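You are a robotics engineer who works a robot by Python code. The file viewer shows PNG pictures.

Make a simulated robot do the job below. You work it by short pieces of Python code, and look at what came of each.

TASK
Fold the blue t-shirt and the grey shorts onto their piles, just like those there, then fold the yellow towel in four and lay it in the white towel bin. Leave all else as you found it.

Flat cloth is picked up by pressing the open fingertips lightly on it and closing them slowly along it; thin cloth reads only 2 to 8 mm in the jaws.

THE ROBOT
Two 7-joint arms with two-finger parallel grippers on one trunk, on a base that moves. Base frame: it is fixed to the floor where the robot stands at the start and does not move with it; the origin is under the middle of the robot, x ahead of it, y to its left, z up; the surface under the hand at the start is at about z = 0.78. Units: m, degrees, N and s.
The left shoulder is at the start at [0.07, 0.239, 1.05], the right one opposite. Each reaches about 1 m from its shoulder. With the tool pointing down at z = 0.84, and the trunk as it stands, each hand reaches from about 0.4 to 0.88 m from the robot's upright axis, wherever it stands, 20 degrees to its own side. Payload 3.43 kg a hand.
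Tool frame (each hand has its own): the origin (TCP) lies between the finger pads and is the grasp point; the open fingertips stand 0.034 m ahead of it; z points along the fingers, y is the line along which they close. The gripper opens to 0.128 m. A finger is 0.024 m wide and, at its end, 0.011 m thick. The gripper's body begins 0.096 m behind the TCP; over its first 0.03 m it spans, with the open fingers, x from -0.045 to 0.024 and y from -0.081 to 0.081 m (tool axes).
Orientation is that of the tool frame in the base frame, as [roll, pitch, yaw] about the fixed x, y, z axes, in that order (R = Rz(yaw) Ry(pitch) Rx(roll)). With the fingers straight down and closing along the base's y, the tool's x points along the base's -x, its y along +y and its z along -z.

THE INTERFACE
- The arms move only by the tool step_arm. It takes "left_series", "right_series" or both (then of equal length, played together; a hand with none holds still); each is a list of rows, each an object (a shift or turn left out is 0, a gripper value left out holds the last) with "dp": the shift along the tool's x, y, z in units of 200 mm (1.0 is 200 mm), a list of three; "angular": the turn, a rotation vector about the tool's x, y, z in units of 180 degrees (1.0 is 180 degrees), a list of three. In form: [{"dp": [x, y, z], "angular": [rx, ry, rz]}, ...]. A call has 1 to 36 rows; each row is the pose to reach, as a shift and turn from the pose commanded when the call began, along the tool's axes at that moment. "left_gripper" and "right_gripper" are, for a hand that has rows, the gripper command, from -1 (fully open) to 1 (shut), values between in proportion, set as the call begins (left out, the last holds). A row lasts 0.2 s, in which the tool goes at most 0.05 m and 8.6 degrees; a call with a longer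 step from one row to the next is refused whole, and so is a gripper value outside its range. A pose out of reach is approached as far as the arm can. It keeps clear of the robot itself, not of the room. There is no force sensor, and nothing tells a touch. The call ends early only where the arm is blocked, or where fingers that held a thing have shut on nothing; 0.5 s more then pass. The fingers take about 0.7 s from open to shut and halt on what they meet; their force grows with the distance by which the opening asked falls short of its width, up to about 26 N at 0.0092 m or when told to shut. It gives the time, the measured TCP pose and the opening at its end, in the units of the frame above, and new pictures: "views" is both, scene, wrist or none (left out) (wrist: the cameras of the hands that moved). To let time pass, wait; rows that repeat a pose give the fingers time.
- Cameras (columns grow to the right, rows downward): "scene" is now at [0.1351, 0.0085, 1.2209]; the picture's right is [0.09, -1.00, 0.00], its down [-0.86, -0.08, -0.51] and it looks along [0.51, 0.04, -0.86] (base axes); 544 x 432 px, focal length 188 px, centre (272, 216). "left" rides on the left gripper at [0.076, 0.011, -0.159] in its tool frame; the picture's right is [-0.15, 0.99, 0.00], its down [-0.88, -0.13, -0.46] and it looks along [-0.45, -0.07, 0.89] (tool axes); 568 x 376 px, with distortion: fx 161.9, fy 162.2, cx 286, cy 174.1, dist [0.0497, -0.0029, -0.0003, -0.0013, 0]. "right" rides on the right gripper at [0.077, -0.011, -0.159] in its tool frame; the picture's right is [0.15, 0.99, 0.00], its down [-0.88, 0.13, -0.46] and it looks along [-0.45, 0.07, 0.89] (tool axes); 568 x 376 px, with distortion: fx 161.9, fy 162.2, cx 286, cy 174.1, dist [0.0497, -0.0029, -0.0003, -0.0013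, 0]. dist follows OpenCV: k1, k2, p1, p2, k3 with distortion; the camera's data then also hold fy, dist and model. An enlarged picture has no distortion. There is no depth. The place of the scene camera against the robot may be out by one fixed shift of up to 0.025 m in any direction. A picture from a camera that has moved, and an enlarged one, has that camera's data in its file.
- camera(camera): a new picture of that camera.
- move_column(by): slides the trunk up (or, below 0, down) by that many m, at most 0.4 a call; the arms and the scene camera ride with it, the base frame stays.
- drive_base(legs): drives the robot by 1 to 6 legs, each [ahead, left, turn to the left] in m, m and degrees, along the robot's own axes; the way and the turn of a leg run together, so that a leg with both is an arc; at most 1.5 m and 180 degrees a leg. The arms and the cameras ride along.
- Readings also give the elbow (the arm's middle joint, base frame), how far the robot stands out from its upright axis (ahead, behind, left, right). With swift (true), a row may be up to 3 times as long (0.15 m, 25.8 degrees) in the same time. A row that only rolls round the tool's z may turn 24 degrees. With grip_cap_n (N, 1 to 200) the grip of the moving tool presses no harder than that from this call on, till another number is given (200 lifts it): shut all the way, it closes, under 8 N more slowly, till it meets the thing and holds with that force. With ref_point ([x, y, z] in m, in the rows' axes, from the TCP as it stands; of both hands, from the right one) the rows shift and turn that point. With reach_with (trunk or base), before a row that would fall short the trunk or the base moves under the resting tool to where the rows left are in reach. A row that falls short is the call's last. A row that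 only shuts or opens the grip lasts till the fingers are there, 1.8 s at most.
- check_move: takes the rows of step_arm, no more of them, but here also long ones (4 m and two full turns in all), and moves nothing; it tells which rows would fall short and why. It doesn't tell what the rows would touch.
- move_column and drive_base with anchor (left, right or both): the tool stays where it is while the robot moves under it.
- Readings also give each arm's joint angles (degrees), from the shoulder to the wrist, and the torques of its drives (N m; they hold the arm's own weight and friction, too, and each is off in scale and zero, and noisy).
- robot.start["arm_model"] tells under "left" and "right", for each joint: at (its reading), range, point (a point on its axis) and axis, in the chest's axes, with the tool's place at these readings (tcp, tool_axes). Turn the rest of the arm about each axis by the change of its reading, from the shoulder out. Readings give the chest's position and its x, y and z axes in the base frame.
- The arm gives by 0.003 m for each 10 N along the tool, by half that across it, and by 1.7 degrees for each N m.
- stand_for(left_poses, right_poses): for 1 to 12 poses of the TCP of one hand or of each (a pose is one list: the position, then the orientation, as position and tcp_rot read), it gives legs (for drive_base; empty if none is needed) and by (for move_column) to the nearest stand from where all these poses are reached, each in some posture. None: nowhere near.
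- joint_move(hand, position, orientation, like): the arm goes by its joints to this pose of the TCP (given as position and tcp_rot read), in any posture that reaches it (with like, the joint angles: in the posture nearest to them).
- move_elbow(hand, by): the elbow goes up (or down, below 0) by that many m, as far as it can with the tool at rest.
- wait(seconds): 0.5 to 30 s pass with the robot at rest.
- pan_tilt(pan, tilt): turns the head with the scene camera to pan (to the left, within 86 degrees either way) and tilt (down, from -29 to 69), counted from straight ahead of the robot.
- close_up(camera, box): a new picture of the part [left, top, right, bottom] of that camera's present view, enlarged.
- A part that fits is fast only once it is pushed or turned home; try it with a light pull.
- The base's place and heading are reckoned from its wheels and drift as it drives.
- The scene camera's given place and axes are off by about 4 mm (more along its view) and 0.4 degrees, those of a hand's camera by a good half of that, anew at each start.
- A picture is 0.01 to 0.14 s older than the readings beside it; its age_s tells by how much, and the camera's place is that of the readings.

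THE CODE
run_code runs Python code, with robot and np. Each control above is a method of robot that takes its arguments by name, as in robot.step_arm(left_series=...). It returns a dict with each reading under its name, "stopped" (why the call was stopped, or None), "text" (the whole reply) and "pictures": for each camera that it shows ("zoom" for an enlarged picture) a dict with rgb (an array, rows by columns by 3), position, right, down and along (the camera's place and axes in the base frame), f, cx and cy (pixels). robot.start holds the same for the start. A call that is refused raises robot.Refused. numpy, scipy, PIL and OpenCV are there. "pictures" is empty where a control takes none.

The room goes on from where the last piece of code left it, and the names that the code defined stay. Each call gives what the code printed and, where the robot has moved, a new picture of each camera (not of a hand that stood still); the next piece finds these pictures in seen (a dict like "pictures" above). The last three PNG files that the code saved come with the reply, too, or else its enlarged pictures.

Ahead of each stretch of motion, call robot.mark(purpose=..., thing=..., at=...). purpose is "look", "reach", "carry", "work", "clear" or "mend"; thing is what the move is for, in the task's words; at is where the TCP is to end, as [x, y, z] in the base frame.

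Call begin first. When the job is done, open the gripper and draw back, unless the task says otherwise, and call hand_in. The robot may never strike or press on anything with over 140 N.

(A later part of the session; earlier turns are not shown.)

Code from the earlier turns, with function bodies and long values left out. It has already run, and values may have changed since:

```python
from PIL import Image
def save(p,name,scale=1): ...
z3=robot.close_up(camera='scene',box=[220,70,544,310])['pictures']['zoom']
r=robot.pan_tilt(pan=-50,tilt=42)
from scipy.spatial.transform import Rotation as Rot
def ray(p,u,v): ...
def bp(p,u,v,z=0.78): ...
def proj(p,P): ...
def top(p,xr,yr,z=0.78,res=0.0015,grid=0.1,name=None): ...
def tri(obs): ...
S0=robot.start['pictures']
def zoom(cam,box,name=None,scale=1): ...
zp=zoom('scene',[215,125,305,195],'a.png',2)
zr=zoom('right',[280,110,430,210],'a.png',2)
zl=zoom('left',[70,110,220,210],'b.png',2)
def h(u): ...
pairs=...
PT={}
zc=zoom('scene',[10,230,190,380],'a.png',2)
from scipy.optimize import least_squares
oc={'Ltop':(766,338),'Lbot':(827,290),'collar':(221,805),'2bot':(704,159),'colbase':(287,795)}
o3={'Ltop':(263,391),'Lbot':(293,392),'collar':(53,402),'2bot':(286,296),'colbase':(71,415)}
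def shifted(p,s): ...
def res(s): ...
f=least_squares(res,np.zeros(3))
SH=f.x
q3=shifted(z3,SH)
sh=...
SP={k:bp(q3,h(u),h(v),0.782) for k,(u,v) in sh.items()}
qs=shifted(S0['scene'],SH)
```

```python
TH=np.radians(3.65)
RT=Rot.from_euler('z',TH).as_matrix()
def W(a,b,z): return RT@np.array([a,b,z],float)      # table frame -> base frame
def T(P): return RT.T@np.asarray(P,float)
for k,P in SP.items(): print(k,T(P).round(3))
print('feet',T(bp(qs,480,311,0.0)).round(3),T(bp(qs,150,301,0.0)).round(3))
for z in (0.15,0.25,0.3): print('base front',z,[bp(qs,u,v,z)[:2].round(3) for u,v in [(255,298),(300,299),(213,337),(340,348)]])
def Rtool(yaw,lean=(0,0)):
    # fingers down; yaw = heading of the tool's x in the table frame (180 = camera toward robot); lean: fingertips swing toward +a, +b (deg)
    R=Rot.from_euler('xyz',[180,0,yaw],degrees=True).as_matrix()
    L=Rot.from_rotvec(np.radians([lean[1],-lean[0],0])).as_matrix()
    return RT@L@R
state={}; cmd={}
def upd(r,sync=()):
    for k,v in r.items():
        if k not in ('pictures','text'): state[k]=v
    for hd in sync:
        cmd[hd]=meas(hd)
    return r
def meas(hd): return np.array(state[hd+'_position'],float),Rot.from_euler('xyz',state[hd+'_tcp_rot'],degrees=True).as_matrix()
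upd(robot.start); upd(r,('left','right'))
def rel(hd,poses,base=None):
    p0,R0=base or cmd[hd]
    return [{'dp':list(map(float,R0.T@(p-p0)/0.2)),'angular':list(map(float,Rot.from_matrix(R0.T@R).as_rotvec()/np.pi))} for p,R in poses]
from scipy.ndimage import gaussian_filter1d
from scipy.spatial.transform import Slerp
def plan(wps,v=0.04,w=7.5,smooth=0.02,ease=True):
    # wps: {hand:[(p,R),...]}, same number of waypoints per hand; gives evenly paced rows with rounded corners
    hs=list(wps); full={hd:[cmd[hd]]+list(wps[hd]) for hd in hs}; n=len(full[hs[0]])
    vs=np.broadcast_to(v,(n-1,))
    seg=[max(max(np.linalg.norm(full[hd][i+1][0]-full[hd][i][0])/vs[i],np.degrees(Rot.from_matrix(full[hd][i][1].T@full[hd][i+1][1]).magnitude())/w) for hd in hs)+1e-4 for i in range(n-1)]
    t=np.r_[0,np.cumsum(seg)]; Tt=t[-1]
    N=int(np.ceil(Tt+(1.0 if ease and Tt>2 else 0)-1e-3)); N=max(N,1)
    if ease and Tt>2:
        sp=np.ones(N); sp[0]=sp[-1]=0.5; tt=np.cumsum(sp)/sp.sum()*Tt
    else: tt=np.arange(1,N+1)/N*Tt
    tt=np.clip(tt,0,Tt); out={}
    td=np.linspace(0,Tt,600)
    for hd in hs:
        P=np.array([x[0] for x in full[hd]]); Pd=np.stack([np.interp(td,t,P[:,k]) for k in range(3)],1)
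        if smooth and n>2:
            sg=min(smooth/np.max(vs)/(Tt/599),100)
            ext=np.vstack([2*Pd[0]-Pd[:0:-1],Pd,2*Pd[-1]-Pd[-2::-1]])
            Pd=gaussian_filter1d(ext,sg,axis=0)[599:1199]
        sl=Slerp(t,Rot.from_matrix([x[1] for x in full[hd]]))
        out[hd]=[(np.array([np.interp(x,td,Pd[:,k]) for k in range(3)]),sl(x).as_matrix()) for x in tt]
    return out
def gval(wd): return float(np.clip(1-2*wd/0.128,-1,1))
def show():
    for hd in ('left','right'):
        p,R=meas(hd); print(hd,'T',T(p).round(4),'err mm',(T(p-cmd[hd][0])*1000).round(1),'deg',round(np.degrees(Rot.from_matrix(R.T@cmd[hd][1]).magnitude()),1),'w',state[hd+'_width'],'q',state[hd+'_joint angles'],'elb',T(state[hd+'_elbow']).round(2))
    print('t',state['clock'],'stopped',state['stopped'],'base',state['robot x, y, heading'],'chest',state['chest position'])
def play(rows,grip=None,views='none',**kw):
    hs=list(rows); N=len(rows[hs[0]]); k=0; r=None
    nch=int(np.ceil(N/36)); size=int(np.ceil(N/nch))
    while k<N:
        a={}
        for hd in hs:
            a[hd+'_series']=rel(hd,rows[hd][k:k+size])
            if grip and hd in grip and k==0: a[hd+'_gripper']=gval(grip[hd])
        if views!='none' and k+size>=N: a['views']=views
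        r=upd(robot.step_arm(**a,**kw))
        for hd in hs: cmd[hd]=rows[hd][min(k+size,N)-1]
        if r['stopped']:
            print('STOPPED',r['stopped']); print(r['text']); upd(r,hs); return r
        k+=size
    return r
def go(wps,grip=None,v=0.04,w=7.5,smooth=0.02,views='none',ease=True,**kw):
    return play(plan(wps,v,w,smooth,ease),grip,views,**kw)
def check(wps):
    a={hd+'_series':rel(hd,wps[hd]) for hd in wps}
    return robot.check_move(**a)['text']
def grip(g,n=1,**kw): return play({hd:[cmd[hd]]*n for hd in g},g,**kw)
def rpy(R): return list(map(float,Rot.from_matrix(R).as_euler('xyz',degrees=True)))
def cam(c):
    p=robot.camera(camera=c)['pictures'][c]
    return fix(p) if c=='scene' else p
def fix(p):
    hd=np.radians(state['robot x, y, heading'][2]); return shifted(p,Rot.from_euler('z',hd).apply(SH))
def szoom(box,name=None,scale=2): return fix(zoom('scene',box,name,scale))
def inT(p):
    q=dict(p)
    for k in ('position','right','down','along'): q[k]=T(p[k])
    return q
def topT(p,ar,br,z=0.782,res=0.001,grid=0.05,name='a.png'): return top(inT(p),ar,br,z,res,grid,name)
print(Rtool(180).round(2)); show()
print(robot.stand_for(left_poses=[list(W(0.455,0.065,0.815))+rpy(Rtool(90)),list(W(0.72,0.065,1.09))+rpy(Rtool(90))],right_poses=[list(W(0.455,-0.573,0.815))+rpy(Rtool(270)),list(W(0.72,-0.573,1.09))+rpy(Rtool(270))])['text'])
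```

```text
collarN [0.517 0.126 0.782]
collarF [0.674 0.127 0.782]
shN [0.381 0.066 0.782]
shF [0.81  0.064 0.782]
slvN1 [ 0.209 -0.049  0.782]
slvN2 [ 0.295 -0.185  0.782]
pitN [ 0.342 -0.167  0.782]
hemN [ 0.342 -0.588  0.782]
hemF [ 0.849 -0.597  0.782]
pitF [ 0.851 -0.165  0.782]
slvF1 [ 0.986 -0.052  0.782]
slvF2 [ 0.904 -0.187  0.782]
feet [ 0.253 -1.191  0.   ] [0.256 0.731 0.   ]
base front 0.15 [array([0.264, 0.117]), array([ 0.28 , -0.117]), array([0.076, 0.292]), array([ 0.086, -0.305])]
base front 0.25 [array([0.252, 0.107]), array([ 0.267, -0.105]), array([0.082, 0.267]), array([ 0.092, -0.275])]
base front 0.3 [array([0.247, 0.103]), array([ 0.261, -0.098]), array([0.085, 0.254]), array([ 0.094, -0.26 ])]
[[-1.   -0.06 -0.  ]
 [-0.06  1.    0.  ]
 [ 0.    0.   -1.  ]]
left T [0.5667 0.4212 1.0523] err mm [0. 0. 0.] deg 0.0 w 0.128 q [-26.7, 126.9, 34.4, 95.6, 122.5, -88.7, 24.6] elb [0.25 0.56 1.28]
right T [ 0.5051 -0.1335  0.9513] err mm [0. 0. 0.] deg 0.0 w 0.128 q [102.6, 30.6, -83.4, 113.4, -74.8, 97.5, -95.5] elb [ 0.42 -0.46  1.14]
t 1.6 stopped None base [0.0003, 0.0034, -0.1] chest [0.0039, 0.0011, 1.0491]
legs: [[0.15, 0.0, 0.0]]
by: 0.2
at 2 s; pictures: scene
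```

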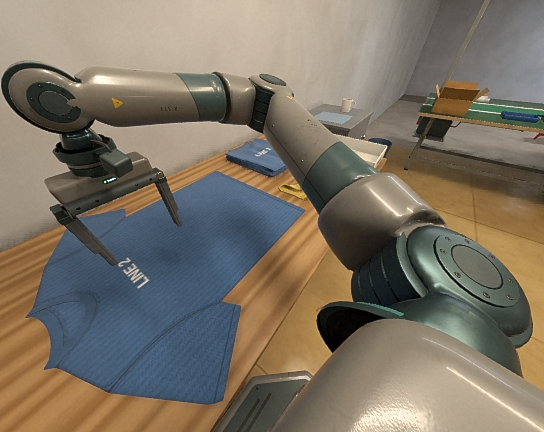

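```python
def leg_to(a,b,hdg=0):
    x,y,hh=state['robot x, y, heading']; tgt=W(a,b,0)[:2]; th=np.radians(np.degrees(TH)+hdg-hh)
    d=Rot.from_euler('z',-hh,degrees=True).apply([tgt[0]-x,tgt[1]-y,0])[:2]
    V=np.eye(2) if abs(th)<1e-5 else np.array([[np.sin(th),-(1-np.cos(th))],[1-np.cos(th),np.sin(th)]])/th
    u=np.linalg.solve(V,d); return [float(u[0]),float(u[1]),float(np.degrees(th))]
def drive(a,b,hdg=0,**kw):
    r=robot.drive_base(legs=[leg_to(a,b,hdg)],**kw); upd(r,('left','right'))
    if r['stopped']: print('STOPPED',r['text'])
    return r
def column(by,**kw):
    r=robot.move_column(by=by,**kw); upd(r,('left','right'))
    if r['stopped']: print('STOPPED',r['text'])
    return r
def head(pan,tilt):
    r=upd(robot.pan_tilt(pan=pan,tilt=tilt)); return fix(r['pictures']['scene'])
def mark(purpose,thing,at): robot.mark(purpose=purpose,thing=thing,at=[round(float(x),3) for x in at])
mark('reach','blue t-shirt',W(0.455,-0.573,0.815))
drive(0,-0.254)
column(0.15)
s=head(0,55)
show()
topT(s,(0.15,1.05),(-1.3,0.5),res=0.0015,grid=0.1)
```

```text
left T [0.5379 0.2017 1.2027] err mm [-0.2 -0.2  0.5] deg 0.1 w 0.128 q [-26.6, 126.8, 34.4, 95.7, 122.5, -88.8, 24.7] elb [0.22 0.31 1.43]
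right T [ 0.5137 -0.3559  1.1005] err mm [-0.3 -0.1  0.5] deg 0.0 w 0.128 q [102.5, 30.7, -83.4, 113.6, -74.9, 97.5, -95.3] elb [ 0.45 -0.68  1.29]
t 8.1 stopped None base [0.0153, -0.2541, 4.0] chest [0.0219, -0.2544, 1.1991]
at 8 s; pictures: scene, right, left, a.png
```

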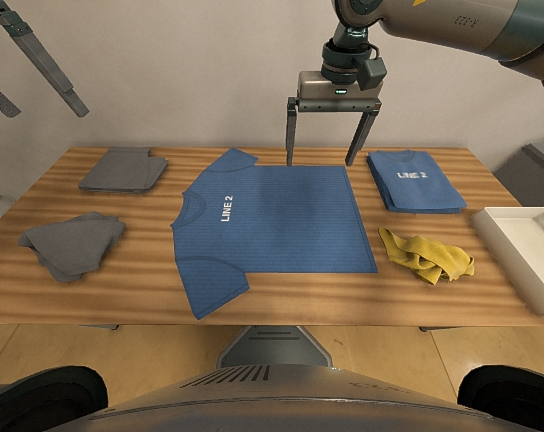

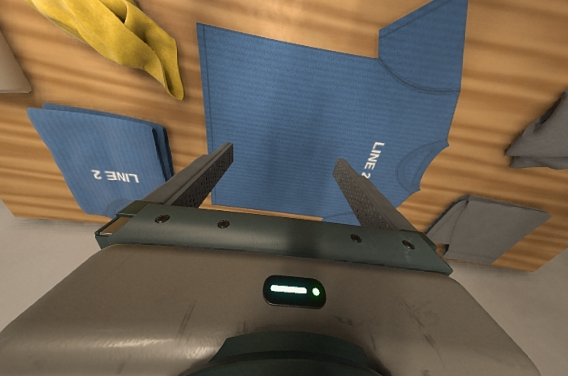

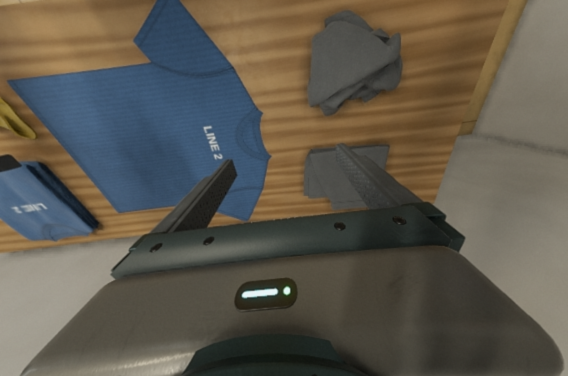

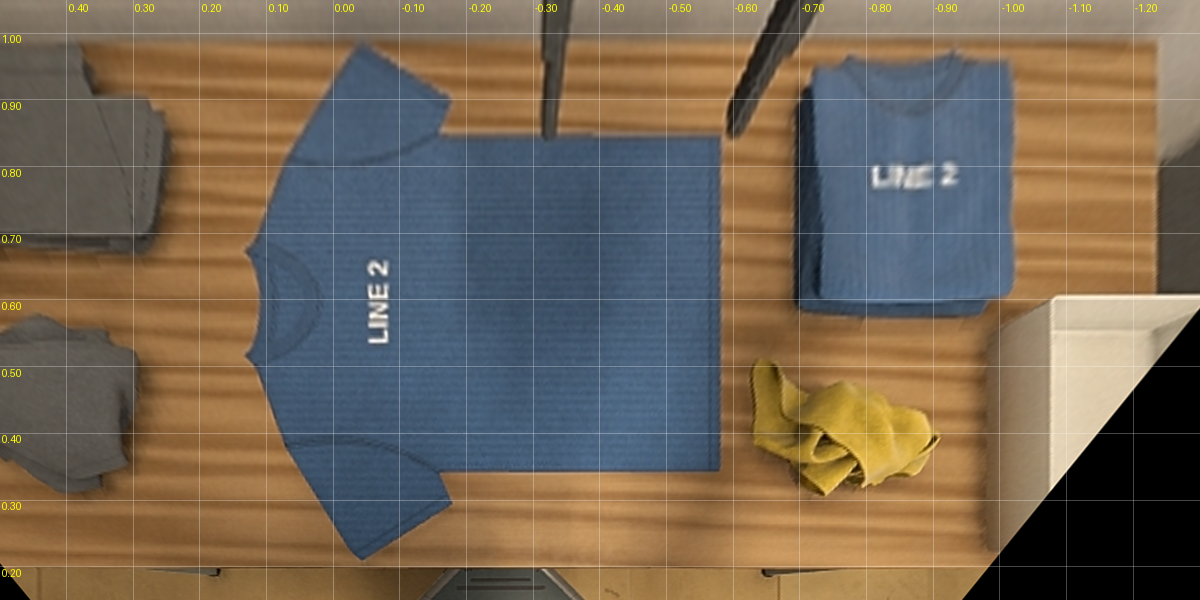

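```python
pa=szoom([360,135,480,230],'a.png')
pb=zoom('right',[15,95,195,225],'b.png',2)
pr=cam('right'); pl=cam('left')
i1=topT(pr,(0.15,1.05),(-0.7,0.2),res=0.0012,name=None); i2=topT(pl,(0.15,1.05),(-0.7,0.2),res=0.0012,name=None)
def hcat(ims,name):
    Wd=sum(i.width for i in ims); H=max(i.height for i in ims); o=Image.new('RGB',(Wd,H)); x=0
    for i in ims: o.paste(i,(x,0)); x+=i.width
    o.save(name)
hcat([i2,i1],'c.png')
```

```text
at 8 s; pictures: a.png, b.png, c.png
```

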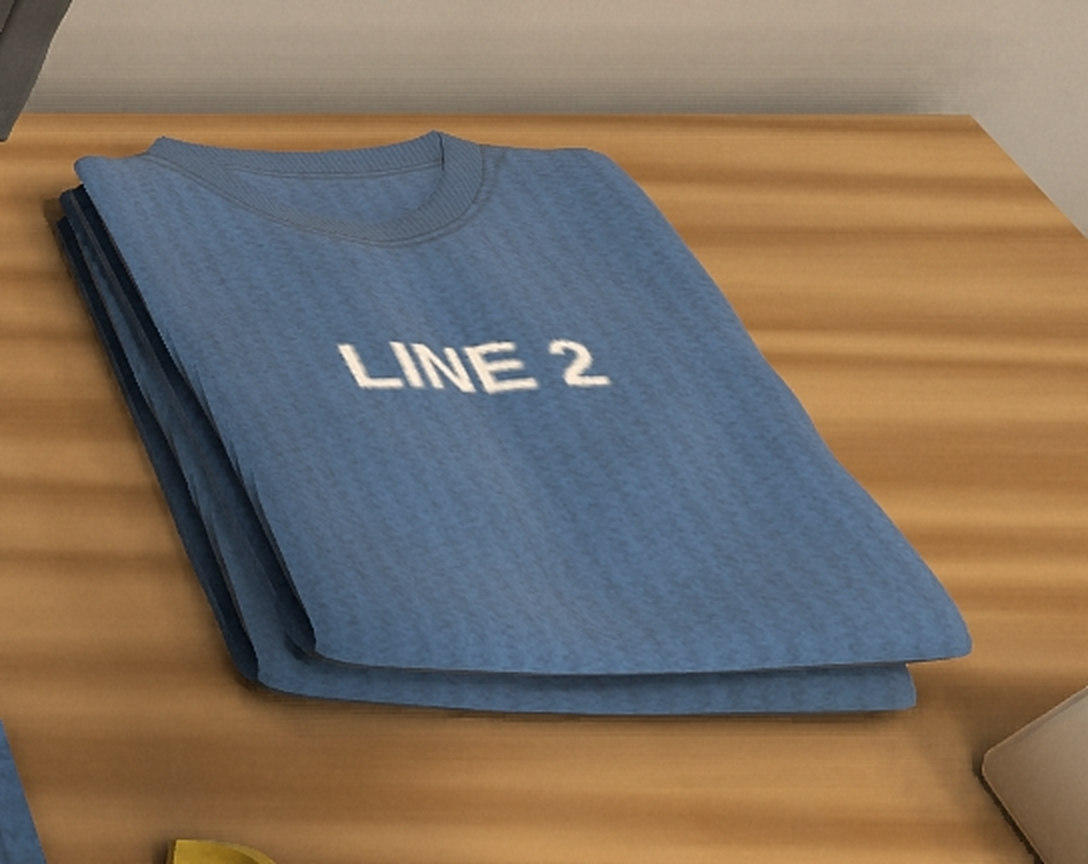

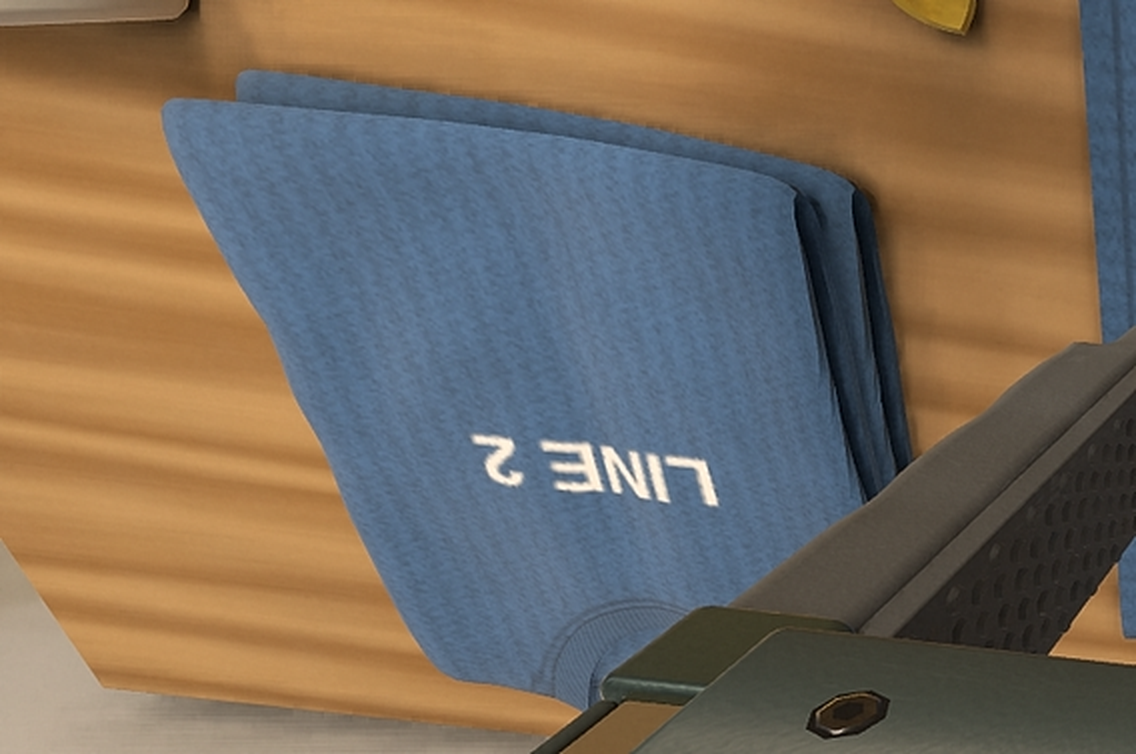

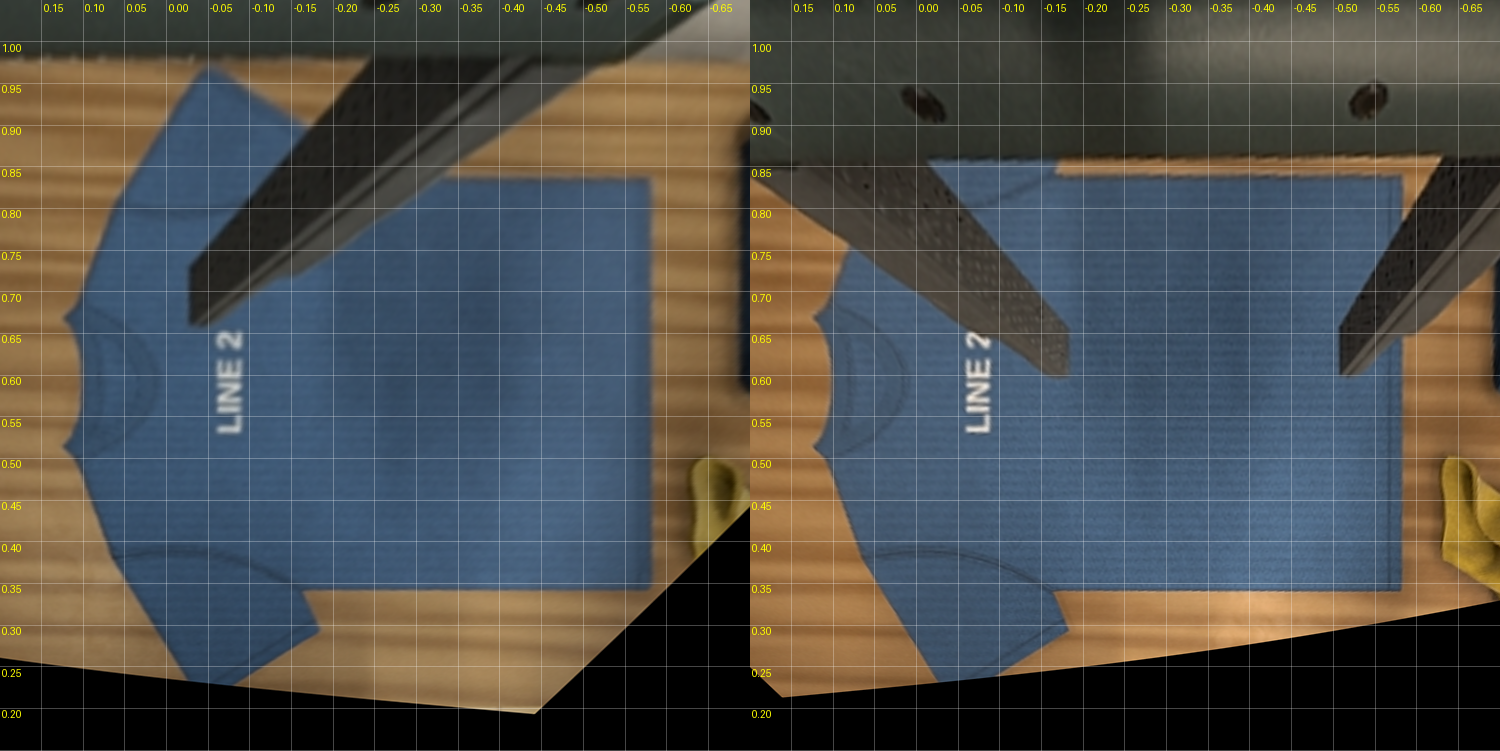

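```python
for k,(a,b) in {'nearL':((318,655),(795,188)),'nearR':((970,650),(166,102)),'farR':((597,150),(452,678)),'L':((360,388),(718,506)),'2':((608,384),(472,436)),'lowL':((260,682),(853,183)),'lowR':((914,706),(240,72))}.items():
    P,e=tri([(pa,h(a[0]),h(a[1])),(pb,h(b[0]),h(b[1]))]); print(k,T(P).round(3),e)
topT(pa,(0.5,1.0),(-1.1,-0.6),z=0.808,res=0.0006,name='a.png')
RL,RR=Rtool(90),Rtool(270)
bL,bR=0.062,-0.562
def both(a,z,lean=0,bl=None,br=None):
    return {'left':(W(a,bL if bl is None else bl,z),Rtool(90,(lean,0))),'right':(W(a,bR if br is None else br,z),Rtool(270,(lean,0)))}
def seq(L): return {hd:[x[hd] for x in L] for hd in L[0]}
print(check(seq([both(0.45,0.86),both(0.45,0.815),both(0.69,1.09),both(0.38,0.83,25),both(0.66,0.815),both(0.38,1.09),both(0.66,0.83,-20)])))
```

```text
nearL [ 0.578 -0.701  0.815] [array([-0.3,  0. ]), array([-0.3, -0. ])]
nearR [ 0.58  -0.967  0.817] [array([-1.5,  0.6]), array([-1.8,  0.1])]
farR [ 0.905 -0.963  0.817] [array([-2.1,  1.4]), array([-2.4,  0.9])]
L [ 0.817 -0.853  0.734] [array([-1.7,  0.6]), array([-1.6,  0.2])]
2 [ 0.73  -0.886  0.821] [array([-0.4,  0.2]), array([-0.5,  0.1])]
lowL [ 0.577 -0.686  0.798] [array([ 0.1, -0.1]), array([0., 0.])]
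lowR [ 0.568 -0.956  0.795] [array([-0.8,  0.2]), array([-0.9,  0. ])]
left hand would fall short: row 4, 5, 6, 7 (row 4: joint 4 at its end (1 is at the shoulder); short by 0.076 m and 5.0 degrees; another posture of the arm reaches the last pose; with reach_with the robot looks for a place from which the rows are in reach)
right hand would fall short: row 1, 2, 3, 4, 5, 6, 7 (row 1: joint 7 at its end (1 is at the shoulder); short by 0.076 m and 21.0 degrees; another posture of the arm reaches the last pose; with reach_with the robot looks for a place from which the rows are in reach)
at 8 s; pictures: scene, a.png
```

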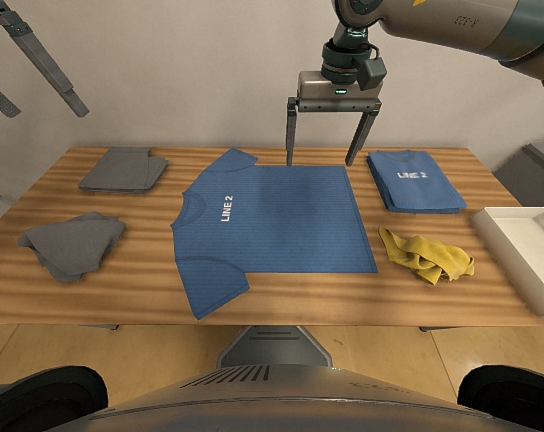

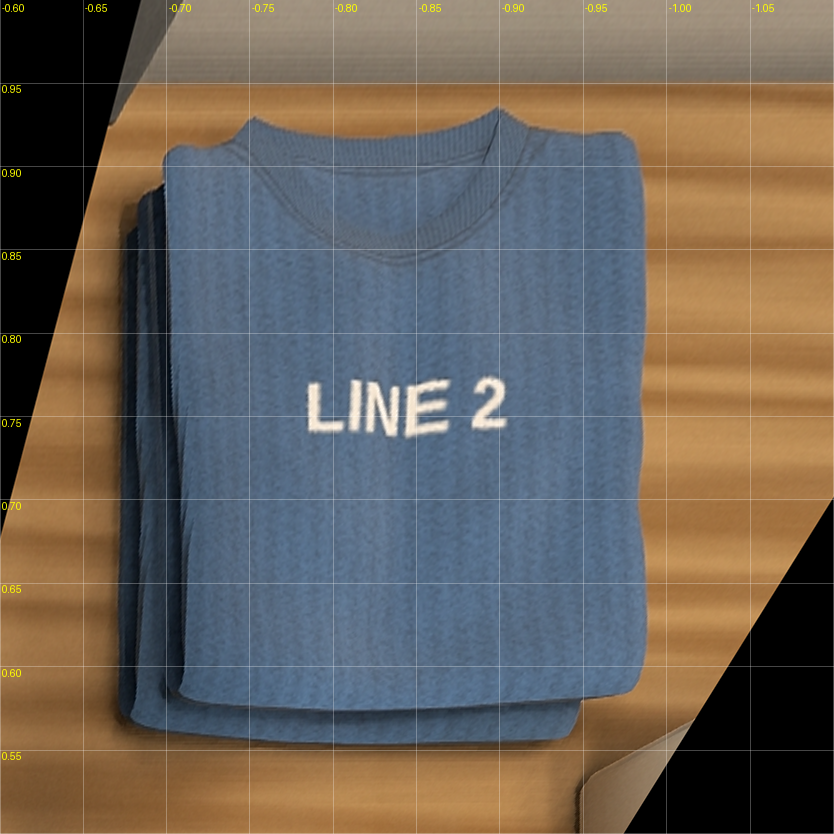

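```python
def both(a,z,lean=0,bl=None,br=None):
    return {'left':(W(a,bL if bl is None else bl,z),Rtool(90,(lean,0))),'right':(W(a,bR if br is None else br,z),Rtool(90,(lean,0)))}
print(check(seq([both(0.453,0.86),both(0.453,0.815),both(0.69,1.065),both(0.41,0.826,28),both(0.687,0.815),both(0.40,1.09),both(0.70,0.83,-20)])))
```

```text
left hand would fall short: row 4, 5, 6, 7 (row 4: joint 1, 4 at its end (1 is at the shoulder); short by 0.041 m and 3.0 degrees; another posture of the arm reaches the last pose; with reach_with the robot looks for a place from which the rows are in reach)
right hand would fall short: row 4 (row 4: joint 4 at its end (1 is at the shoulder); short by 0.047 m and 4.0 degrees; another posture of the arm reaches the last pose; with reach_with the robot looks for a place from which the rows are in reach)
at 8 s; pictures: scene
```

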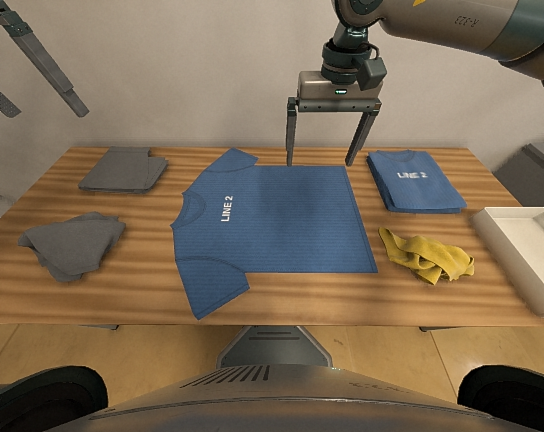

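```python
AM=robot.start['arm_model']
def fk(hd,q,chest=None):
    m=AM[hd]; R=np.eye(3); t=np.zeros(3); pts=[]
    for i in range(7):
        ax=np.array(m['axis'][i]); ax/=np.linalg.norm(ax); p=np.array(m['point'][i]); pts.append(R@p+t)
        Ri=Rot.from_rotvec(ax*np.radians(q[i]-m['at'][i])).as_matrix()
        t=t+R@(p-Ri@p); R=R@Ri
    P=R@np.array(m['tcp'])+t; Rt=R@np.array(m['tool_axes']).T
    c,C=chest or (np.array(state['chest position']),np.array(state['chest axes']).T)
    return C@P+c,C@Rt,[C@x+c for x in pts]
for hd in ('left','right'):
    P,R,pts=fk(hd,state[hd+'_joint angles']); print(P-meas(hd)[0],np.degrees(Rot.from_matrix(R.T@meas(hd)[1]).magnitude()),pts[3],state[hd+'_elbow'])
for j4 in (2,20,40,60,90,120,135,144):
    q=list(state['left_joint angles']); q[3]=j4; P,R,pts=fk('left',q); print(j4,np.linalg.norm(pts[5]-pts[1]).round(3))
def ik(hd,p,R,q0,chest=None,reg=0.002):
    rg=np.array(AM[hd]['range']); q0=np.clip(q0,rg[:,0]+1e-3,rg[:,1]-1e-3)
    def f(q):
        P,Rt,_=fk(hd,q,chest); return np.r_[(P-p)*100,Rot.from_matrix(R.T@Rt).as_rotvec()*30,(q-q0)*reg]
    s=least_squares(f,q0,bounds=(rg[:,0],rg[:,1])); return s.x,np.linalg.norm(s.fun[:6])
for a,l in ((0.42,15),(0.43,20),(0.45,25)):
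    print(a,l,check(seq([both(0.453,0.86),both(0.453,0.815),both(0.69,1.065),both(a,0.824,l),both(0.70,0.815),both(0.42,1.09),both(0.71,0.83,-15)])))
```

```text
[-0.00365557 -0.00086529  0.00274568] 0.24751983428150293 [0.19509985 0.3288183  1.43015434] [0.195, 0.328, 1.43]
[-0.0031256  -0.00176599  0.00183614] 0.17514575515471442 [ 0.4907217  -0.65547627  1.28646461] [0.49, -0.655, 1.287]
2 0.766
20 0.765
40 0.742
60 0.697
90 0.591
120 0.446
135 0.363
144 0.311
0.42 15 left hand would fall short: row 5, 6, 7 (row 5: joint 1, 2 at its end (1 is at the shoulder); short by 0.104 m and 7.0 degrees; another posture of the arm reaches the last pose; with reach_with the robot looks for a place from which the rows are in reach)
0.43 20 left hand would fall short: row 5, 6, 7 (row 5: joint 1, 2 at its end (1 is at the shoulder); short by 0.099 m and 8.0 degrees; another posture of the arm reaches the last pose; with reach_with the robot looks for a place from which the rows are in reach)
0.45 25 left hand would fall short: row 5, 6, 7 (row 5: joint 1, 2 at its end (1 is at the shoulder); short by 0.093 m and 10.0 degrees; another posture of the arm reaches the last pose; with reach_with the robot looks for a place from which the rows are in reach)
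at 8 s; pictures: scene
```

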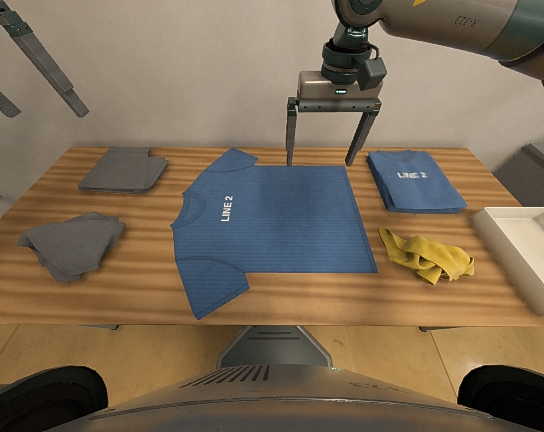

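```python
rng=np.random.default_rng(0)
def margin(hd,q):
    rg=np.array(AM[hd]['range']); return np.minimum(q-rg[:,0],rg[:,1]-q)
def sols(hd,p,R,n=40,chest=None):
    rg=np.array(AM[hd]['range']); out=[]
    for i in range(n):
        q,e=ik(hd,p,R,rng.uniform(rg[:,0],rg[:,1]),chest,reg=0.0005)
        if e<0.2: out.append((margin(hd,q).min(),q,T(fk(hd,q,chest)[2][3])))
    return sorted(out,key=lambda x:-x[0])
for hd in ('left','right'):
    print(hd)
    for m,q,e in sols(hd,*both(0.453,0.87)[hd],n=40)[:16]: print(round(m),q.round(0),e.round(2))
```

```text
left
16 [ 54.  61. -62. 128.  74. -97. -28.] [0.27 0.34 1.07]
9 [-57. 135.  26. 128. -95.  46. 162.] [0.35 0.28 1.34]
5 [-61. 130.  32. 128. -96.  52. 161.] [0.34 0.3  1.32]
0 [-66. 126.  41. 128. -97.  58. 160.] [0.33 0.32 1.29]
0 [-66. 126.  41. 128. -97.  58. 160.] [0.33 0.32 1.29]
0 [119. -20. 147. 128.  94.  38.  -6.] [ 0.44 -0.15  1.37]
0 [-52. 147.  12. 128.  87. -30. -16.] [0.38 0.21 1.4 ]
0 [119. -20. 147. 128.  94.  38.  -6.] [ 0.44 -0.15  1.37]
0 [-52. 147.  12. 128. -93.  30. 164.] [0.38 0.21 1.4 ]
0 [119. -20. 147. 128.  94.  38.  -6.] [ 0.44 -0.15  1.37]
0 [ 119.   50. -147.  128.  -96.   52.  161.] [0.34 0.3  1.31]
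0 [  34.   50.  -33.  128.   68. -115.  -34.] [0.25 0.3  0.97]
0 [119. -20. 147. 128.  94.  38.  -6.] [ 0.44 -0.15  1.37]
0 [  34.   50.  -33.  128. -112.  115.  146.] [0.25 0.3  0.98]
0 [  34.   50.  -33.  128.   68. -115.  -34.] [0.25 0.3  0.97]
0 [  34.   50.  -33.  128. -112.  115.  146.] [0.25 0.3  0.98]
right
15 [ 101.   59. -121.  129. -100.   69.  -19.] [ 0.32 -0.85  1.23]
15 [  96.   60. -114.  129. -100.   73.  -20.] [ 0.31 -0.85  1.21]
15 [  82.   62.  -97.  129. -102.   81.  -22.] [ 0.3  -0.86  1.16]
15 [  76.   62.  -90.  129. -103.   85.  -23.] [ 0.3  -0.86  1.15]
15 [  55.   60.  -64.  129. -106.   97.  -26.] [ 0.28 -0.85  1.07]
15 [ 66.  62. -77. 129.  76. -90. 156.] [ 0.29 -0.86  1.11]
13 [  92.   61. -110.  129.   79.  -75.  159.] [ 0.31 -0.85  1.2 ]
11 [ 104.   58. -126.  129.   81.  -67.  161.] [ 0.32 -0.84  1.24]
5 [-54. 142.  19. 129.  85. -38. 166.] [ 0.37 -0.75  1.37]
5 [  39.   53.  -42.  129. -110.  110.  -30.] [ 0.27 -0.82  1.  ]
1 [ 118.   49. -146.  129.  -97.   52.  -17.] [ 0.35 -0.81  1.31]
0 [ 119.   48. -147.  129.   83.  -52.  163.] [ 0.35 -0.8   1.32]
0 [-53. 147.  14. 129.  86. -31. 166.] [ 0.38 -0.72  1.4 ]
0 [-53. 147.  14. 129. -94.  31. -14.] [ 0.38 -0.72  1.4 ]
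0 [-53. 147.  14. 129. -94.  31. -14.] [ 0.38 -0.72  1.4 ]
0 [ 119.   48. -147.  129.  -97.   52.  -17.] [ 0.35 -0.8   1.32]
at 8 s; pictures: none, as the robot has not moved
```

```python
mark('reach','blue t-shirt',W(0.453,bL,0.83))
p,R=both(0.453,0.93)['left']
r=upd(robot.joint_move(hand='left',position=list(map(float,p)),orientation=rpy(R),like=[76,62,-90,128,78,-85,-23]),('left',))
print(r['stopped'])
wp=seq([both(0.453,0.90),both(0.453,0.83)])
print(check(wp))
r=go(wp,grip={'left':0.052,'right':0.052})
show()
print(check(seq([both(0.453,0.815),both(0.69,1.065),both(0.425,0.824,20),both(0.70,0.815),both(0.42,1.09),both(0.71,0.83,-15)])))
```

```text
None
every row is in reach
left T [0.4524 0.0612 0.8303] err mm [-0.6 -0.8  0.3] deg 0.3 w 0.0519 q [69.6, 62.8, -88.5, 126.9, 72.5, -82.2, -25.3] elb [0.28 0.35 1.12]
right T [ 0.4532 -0.5631  0.8312] err mm [ 0.2 -1.1  1.2] deg 0.3 w 0.0519 q [78.9, 61.4, -100.0, 127.4, -106.7, 77.8, -21.7] elb [ 0.3  -0.86  1.15]
t 18.2 stopped None base [0.0153, -0.2541, 4.0] chest [0.0214, -0.2556, 1.1996]
every row is in reach
at 18 s; pictures: scene, right, left
```

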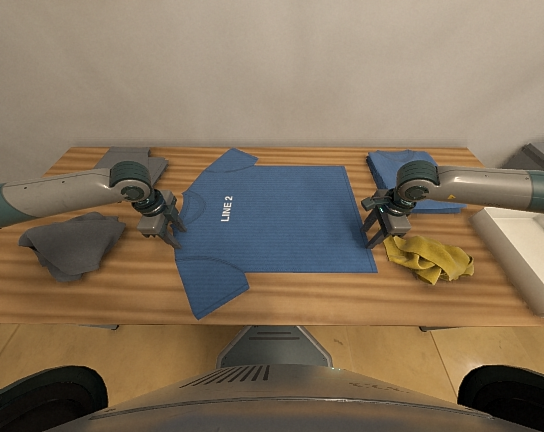

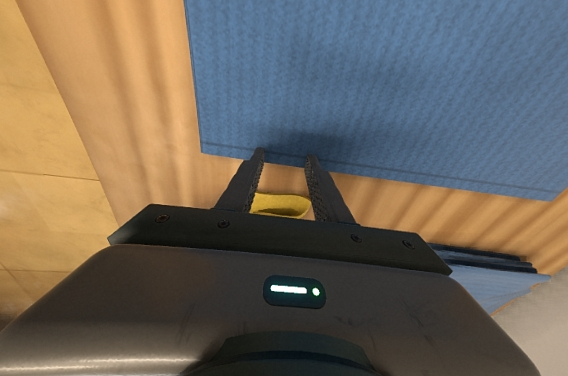

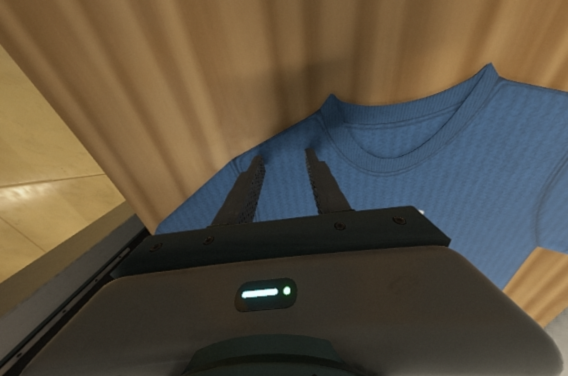

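```python
def jac(hd):
    q=np.array(state[hd+'_joint angles'],float); P,R,_=fk(hd,q); J=np.zeros((3,7))
    for i in range(7):
        d=q.copy(); d[i]+=0.01; J[:,i]=(fk(hd,d)[0]-P)/np.radians(0.01)
    return J
def tq(): return {hd:np.array(state[hd+'_joint torques']) for hd in ('left','right')}
def force(t0):
    for hd in t0:
        d=tq()[hd]-t0[hd]; F=np.linalg.lstsq(jac(hd).T,-d,rcond=None)[0]; print(hd,'F~',T(F).round(1),d.round(2))
t0=tq()
r=go(seq([both(0.453,0.8135)]),v=0.008)
show(); force(t0)
```

```text
left T [0.4519 0.0613 0.8162] err mm [-1.1 -0.7  2.7] deg 0.4 w 0.0519 q [68.1, 62.4, -89.1, 126.0, 70.7, -81.0, -25.5] elb [0.28 0.35 1.12]
right T [ 0.453  -0.5631  0.817 ] err mm [-0.  -1.1  3.5] deg 0.3 w 0.0519 q [77.3, 60.9, -100.5, 126.5, -108.4, 76.6, -21.7] elb [ 0.3  -0.85  1.14]
t 19.4 stopped None base [0.0153, -0.2541, 4.0] chest [0.0205, -0.2558, 1.1999]
left F~ [ 0.5 -0.1  7.5] [-3.36  0.11 -2.04 -0.61  0.01  0.22 -0.05]
right F~ [ 0.7 -0.4  5.1] [-2.11 -0.18 -1.84 -0.03 -0.01 -0.14 -0.07]
at 19 s; pictures: scene, right, left
```

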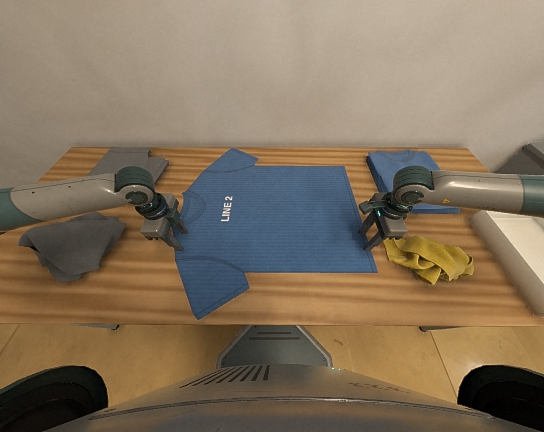

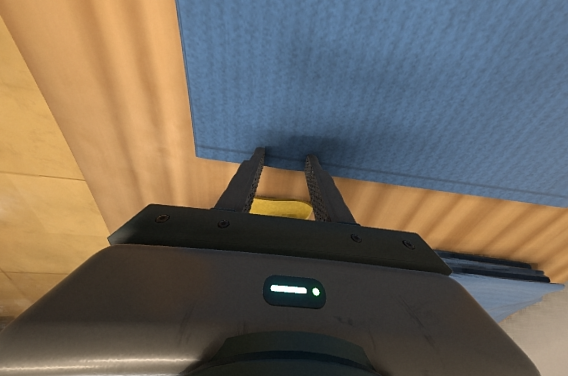

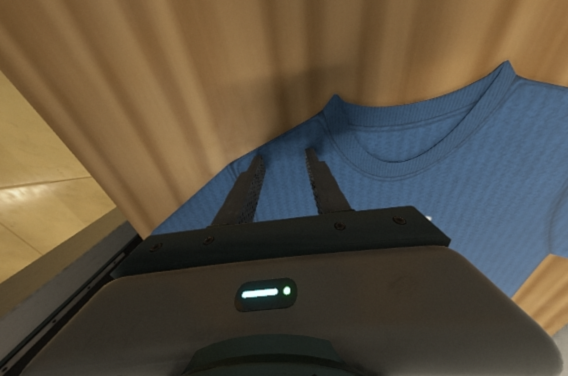

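```python
mark('work','blue t-shirt',W(0.453,bL,0.816))
r=grip({'left':0.0,'right':0.0},grip_cap_n=7.5); show()
a=zoom('left',[226,110,346,200]); b=zoom('right',[226,110,346,200])
hcat([Image.fromarray(a['rgb']),Image.fromarray(b['rgb'])],'a.png')
```

```text
left T [0.4528 0.0604 0.8164] err mm [-0.2 -1.6  2.9] deg 0.2 w 0.0051 q [68.1, 62.1, -88.9, 125.9, 70.7, -81.4, -25.1] elb [0.28 0.35 1.12]
right T [ 0.4526 -0.5627  0.8169] err mm [-0.4 -0.7  3.4] deg 0.2 w 0.0056 q [77.2, 60.9, -100.4, 126.6, -108.5, 76.8, -21.5] elb [ 0.3  -0.85  1.14]
t 23.9 stopped None base [0.0153, -0.2541, 4.0] chest [0.0205, -0.2556, 1.1997]
at 24 s; pictures: scene, right, left, a.png
```

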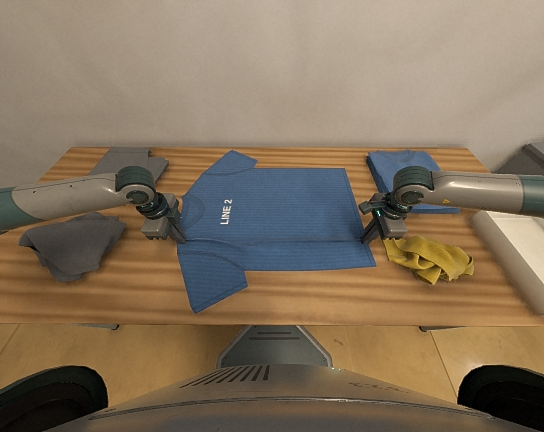

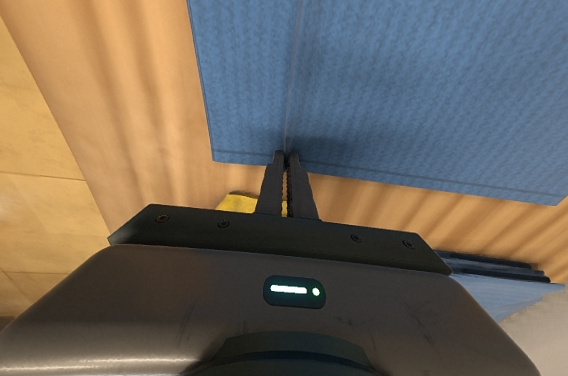

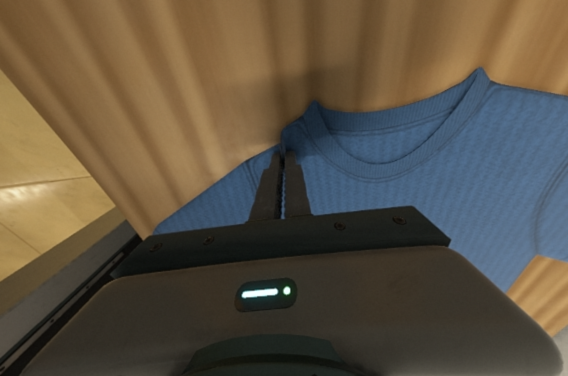

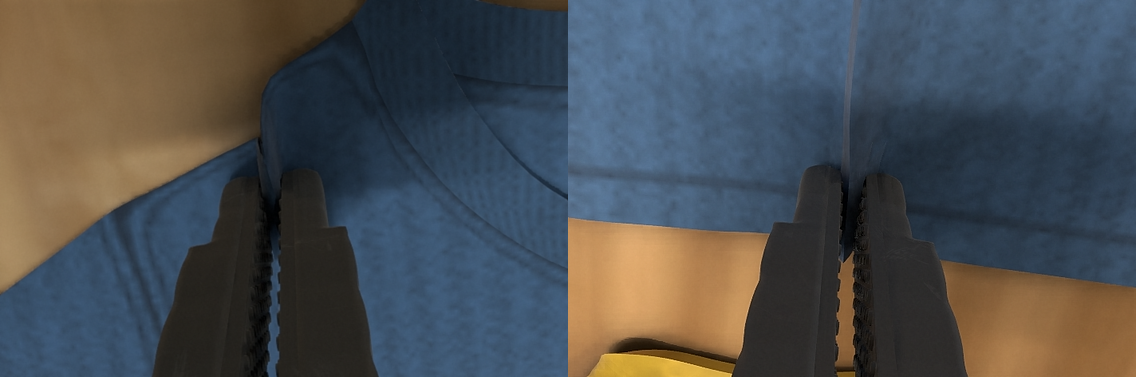

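```python
mark('work','blue t-shirt',W(0.67,bL,1.07))
r=go(seq([both(0.462,0.845),both(0.67,1.07,bl=bL+0.002,br=bR-0.002)]),grip={'left':0,'right':0},v=[0.02,0.03],grip_cap_n=200)
show()
s=szoom([130,110,410,330],'a.png')
```

```text
left T [0.6689 0.0626 1.0703] err mm [-1.1 -1.4  0.3] deg 0.1 w 0.0048 q [94.0, 43.9, -79.2, 85.8, 91.8, -103.6, -47.8] elb [0.4  0.26 1.23]
right T [ 0.6691 -0.5646  1.0718] err mm [-0.9 -0.6  1.8] deg 0.2 w 0.0044 q [100.4, 44.0, -89.5, 86.6, -83.2, 97.8, -46.9] elb [ 0.4  -0.77  1.26]
t 27.9 stopped None base [0.0153, -0.2541, 4.0] chest [0.0231, -0.2555, 1.1991]
at 28 s; pictures: scene, right, left, a.png
```

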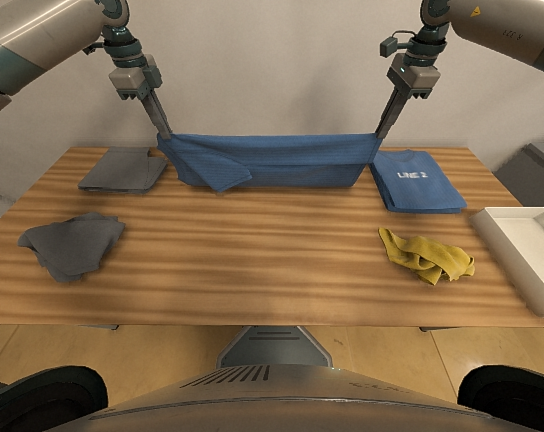

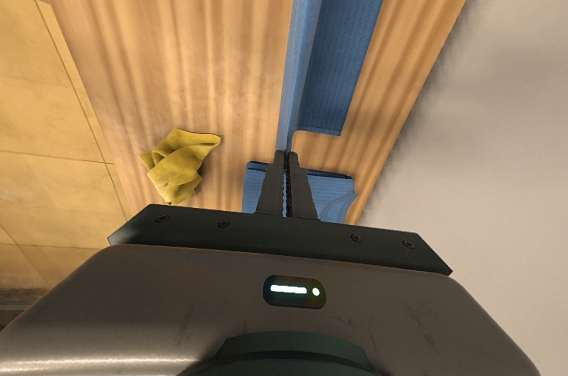

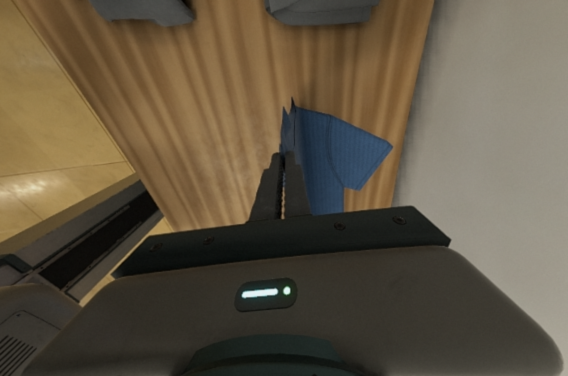

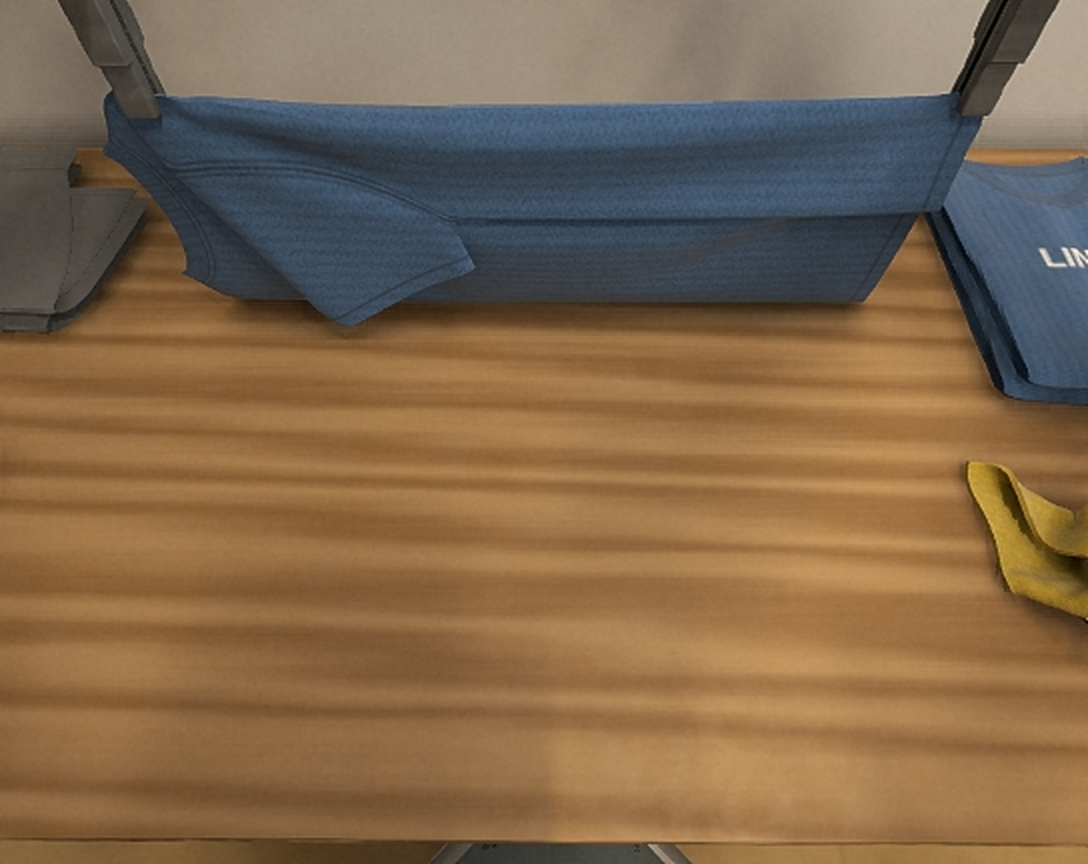

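```python
def hit(p,u,v,axis,val):
    q=inT(p); d=ray(q,u,v); o=q['position']; return o+d*(val-o[axis])/d[axis]
print('sleeve tip',hit(s,h(347),h(326),1,-0.045).round(3),'flap corner',hit(s,h(940),h(211),1,-0.582).round(3))
e=dict(bl=bL+0.002,br=bR-0.002)
wp=seq([both(0.668,1.052,0,**e),both(0.525,0.908,6,**e),both(0.43,0.842,12,**e),both(0.385,0.823,12,**e)])
c=check(wp); print(c)
if c.startswith('every'):
    mark('work','blue t-shirt',W(0.385,bL,0.823))
    r=go(wp,v=0.028,smooth=0.012); show()
    s=cam('scene'); topT(s,(0.2,1.0),(-0.7,0.25),name='a.png')
```

```text
sleeve tip [ 0.63  -0.045  0.834] flap corner [ 0.662 -0.582  0.949]
right hand would fall short: row 4 (row 4: joint 4 at its end (1 is at the shoulder); short by 0.007 m and 0.0 degrees; the last pose is in reach with the trunk moved by 0.05 m; with reach_with the robot looks for a place from which the rows are in reach)
at 29 s; pictures: scene
```

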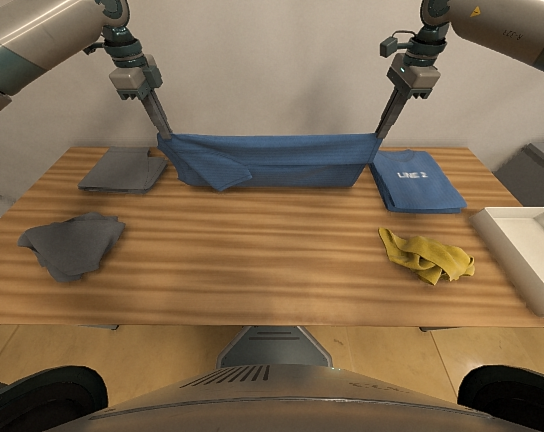

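```python
wp=seq([both(0.674,1.05,0,**e),both(0.528,0.908,5,**e),both(0.432,0.842,8,**e),both(0.388,0.822,8,**e)])
c=check(wp); print(c)
if c.startswith('every'):
    mark('work','blue t-shirt',W(0.388,bL,0.822))
    r=go(wp,v=0.028,smooth=0.012); show()
    s=cam('scene'); topT(s,(0.2,1.0),(-0.7,0.25),name='a.png')
```

```text
every row is in reach
left T [0.387  0.064  0.8223] err mm [-1.  -0.   0.3] deg 0.2 w 0.0049 q [64.9, 69.4, -92.0, 141.5, 56.5, -79.4, -14.7] elb [0.23 0.37 1.12]
right T [ 0.3869 -0.5653  0.8237] err mm [-1.1 -1.3  1.7] deg 0.3 w 0.0046 q [74.3, 67.5, -103.1, 142.3, -124.0, 77.0, -9.9] elb [ 0.26 -0.88  1.14]
t 33.5 stopped None base [0.0153, -0.2541, 4.0] chest [0.0207, -0.2556, 1.1995]
at 33 s; pictures: scene, right, left, a.png
```

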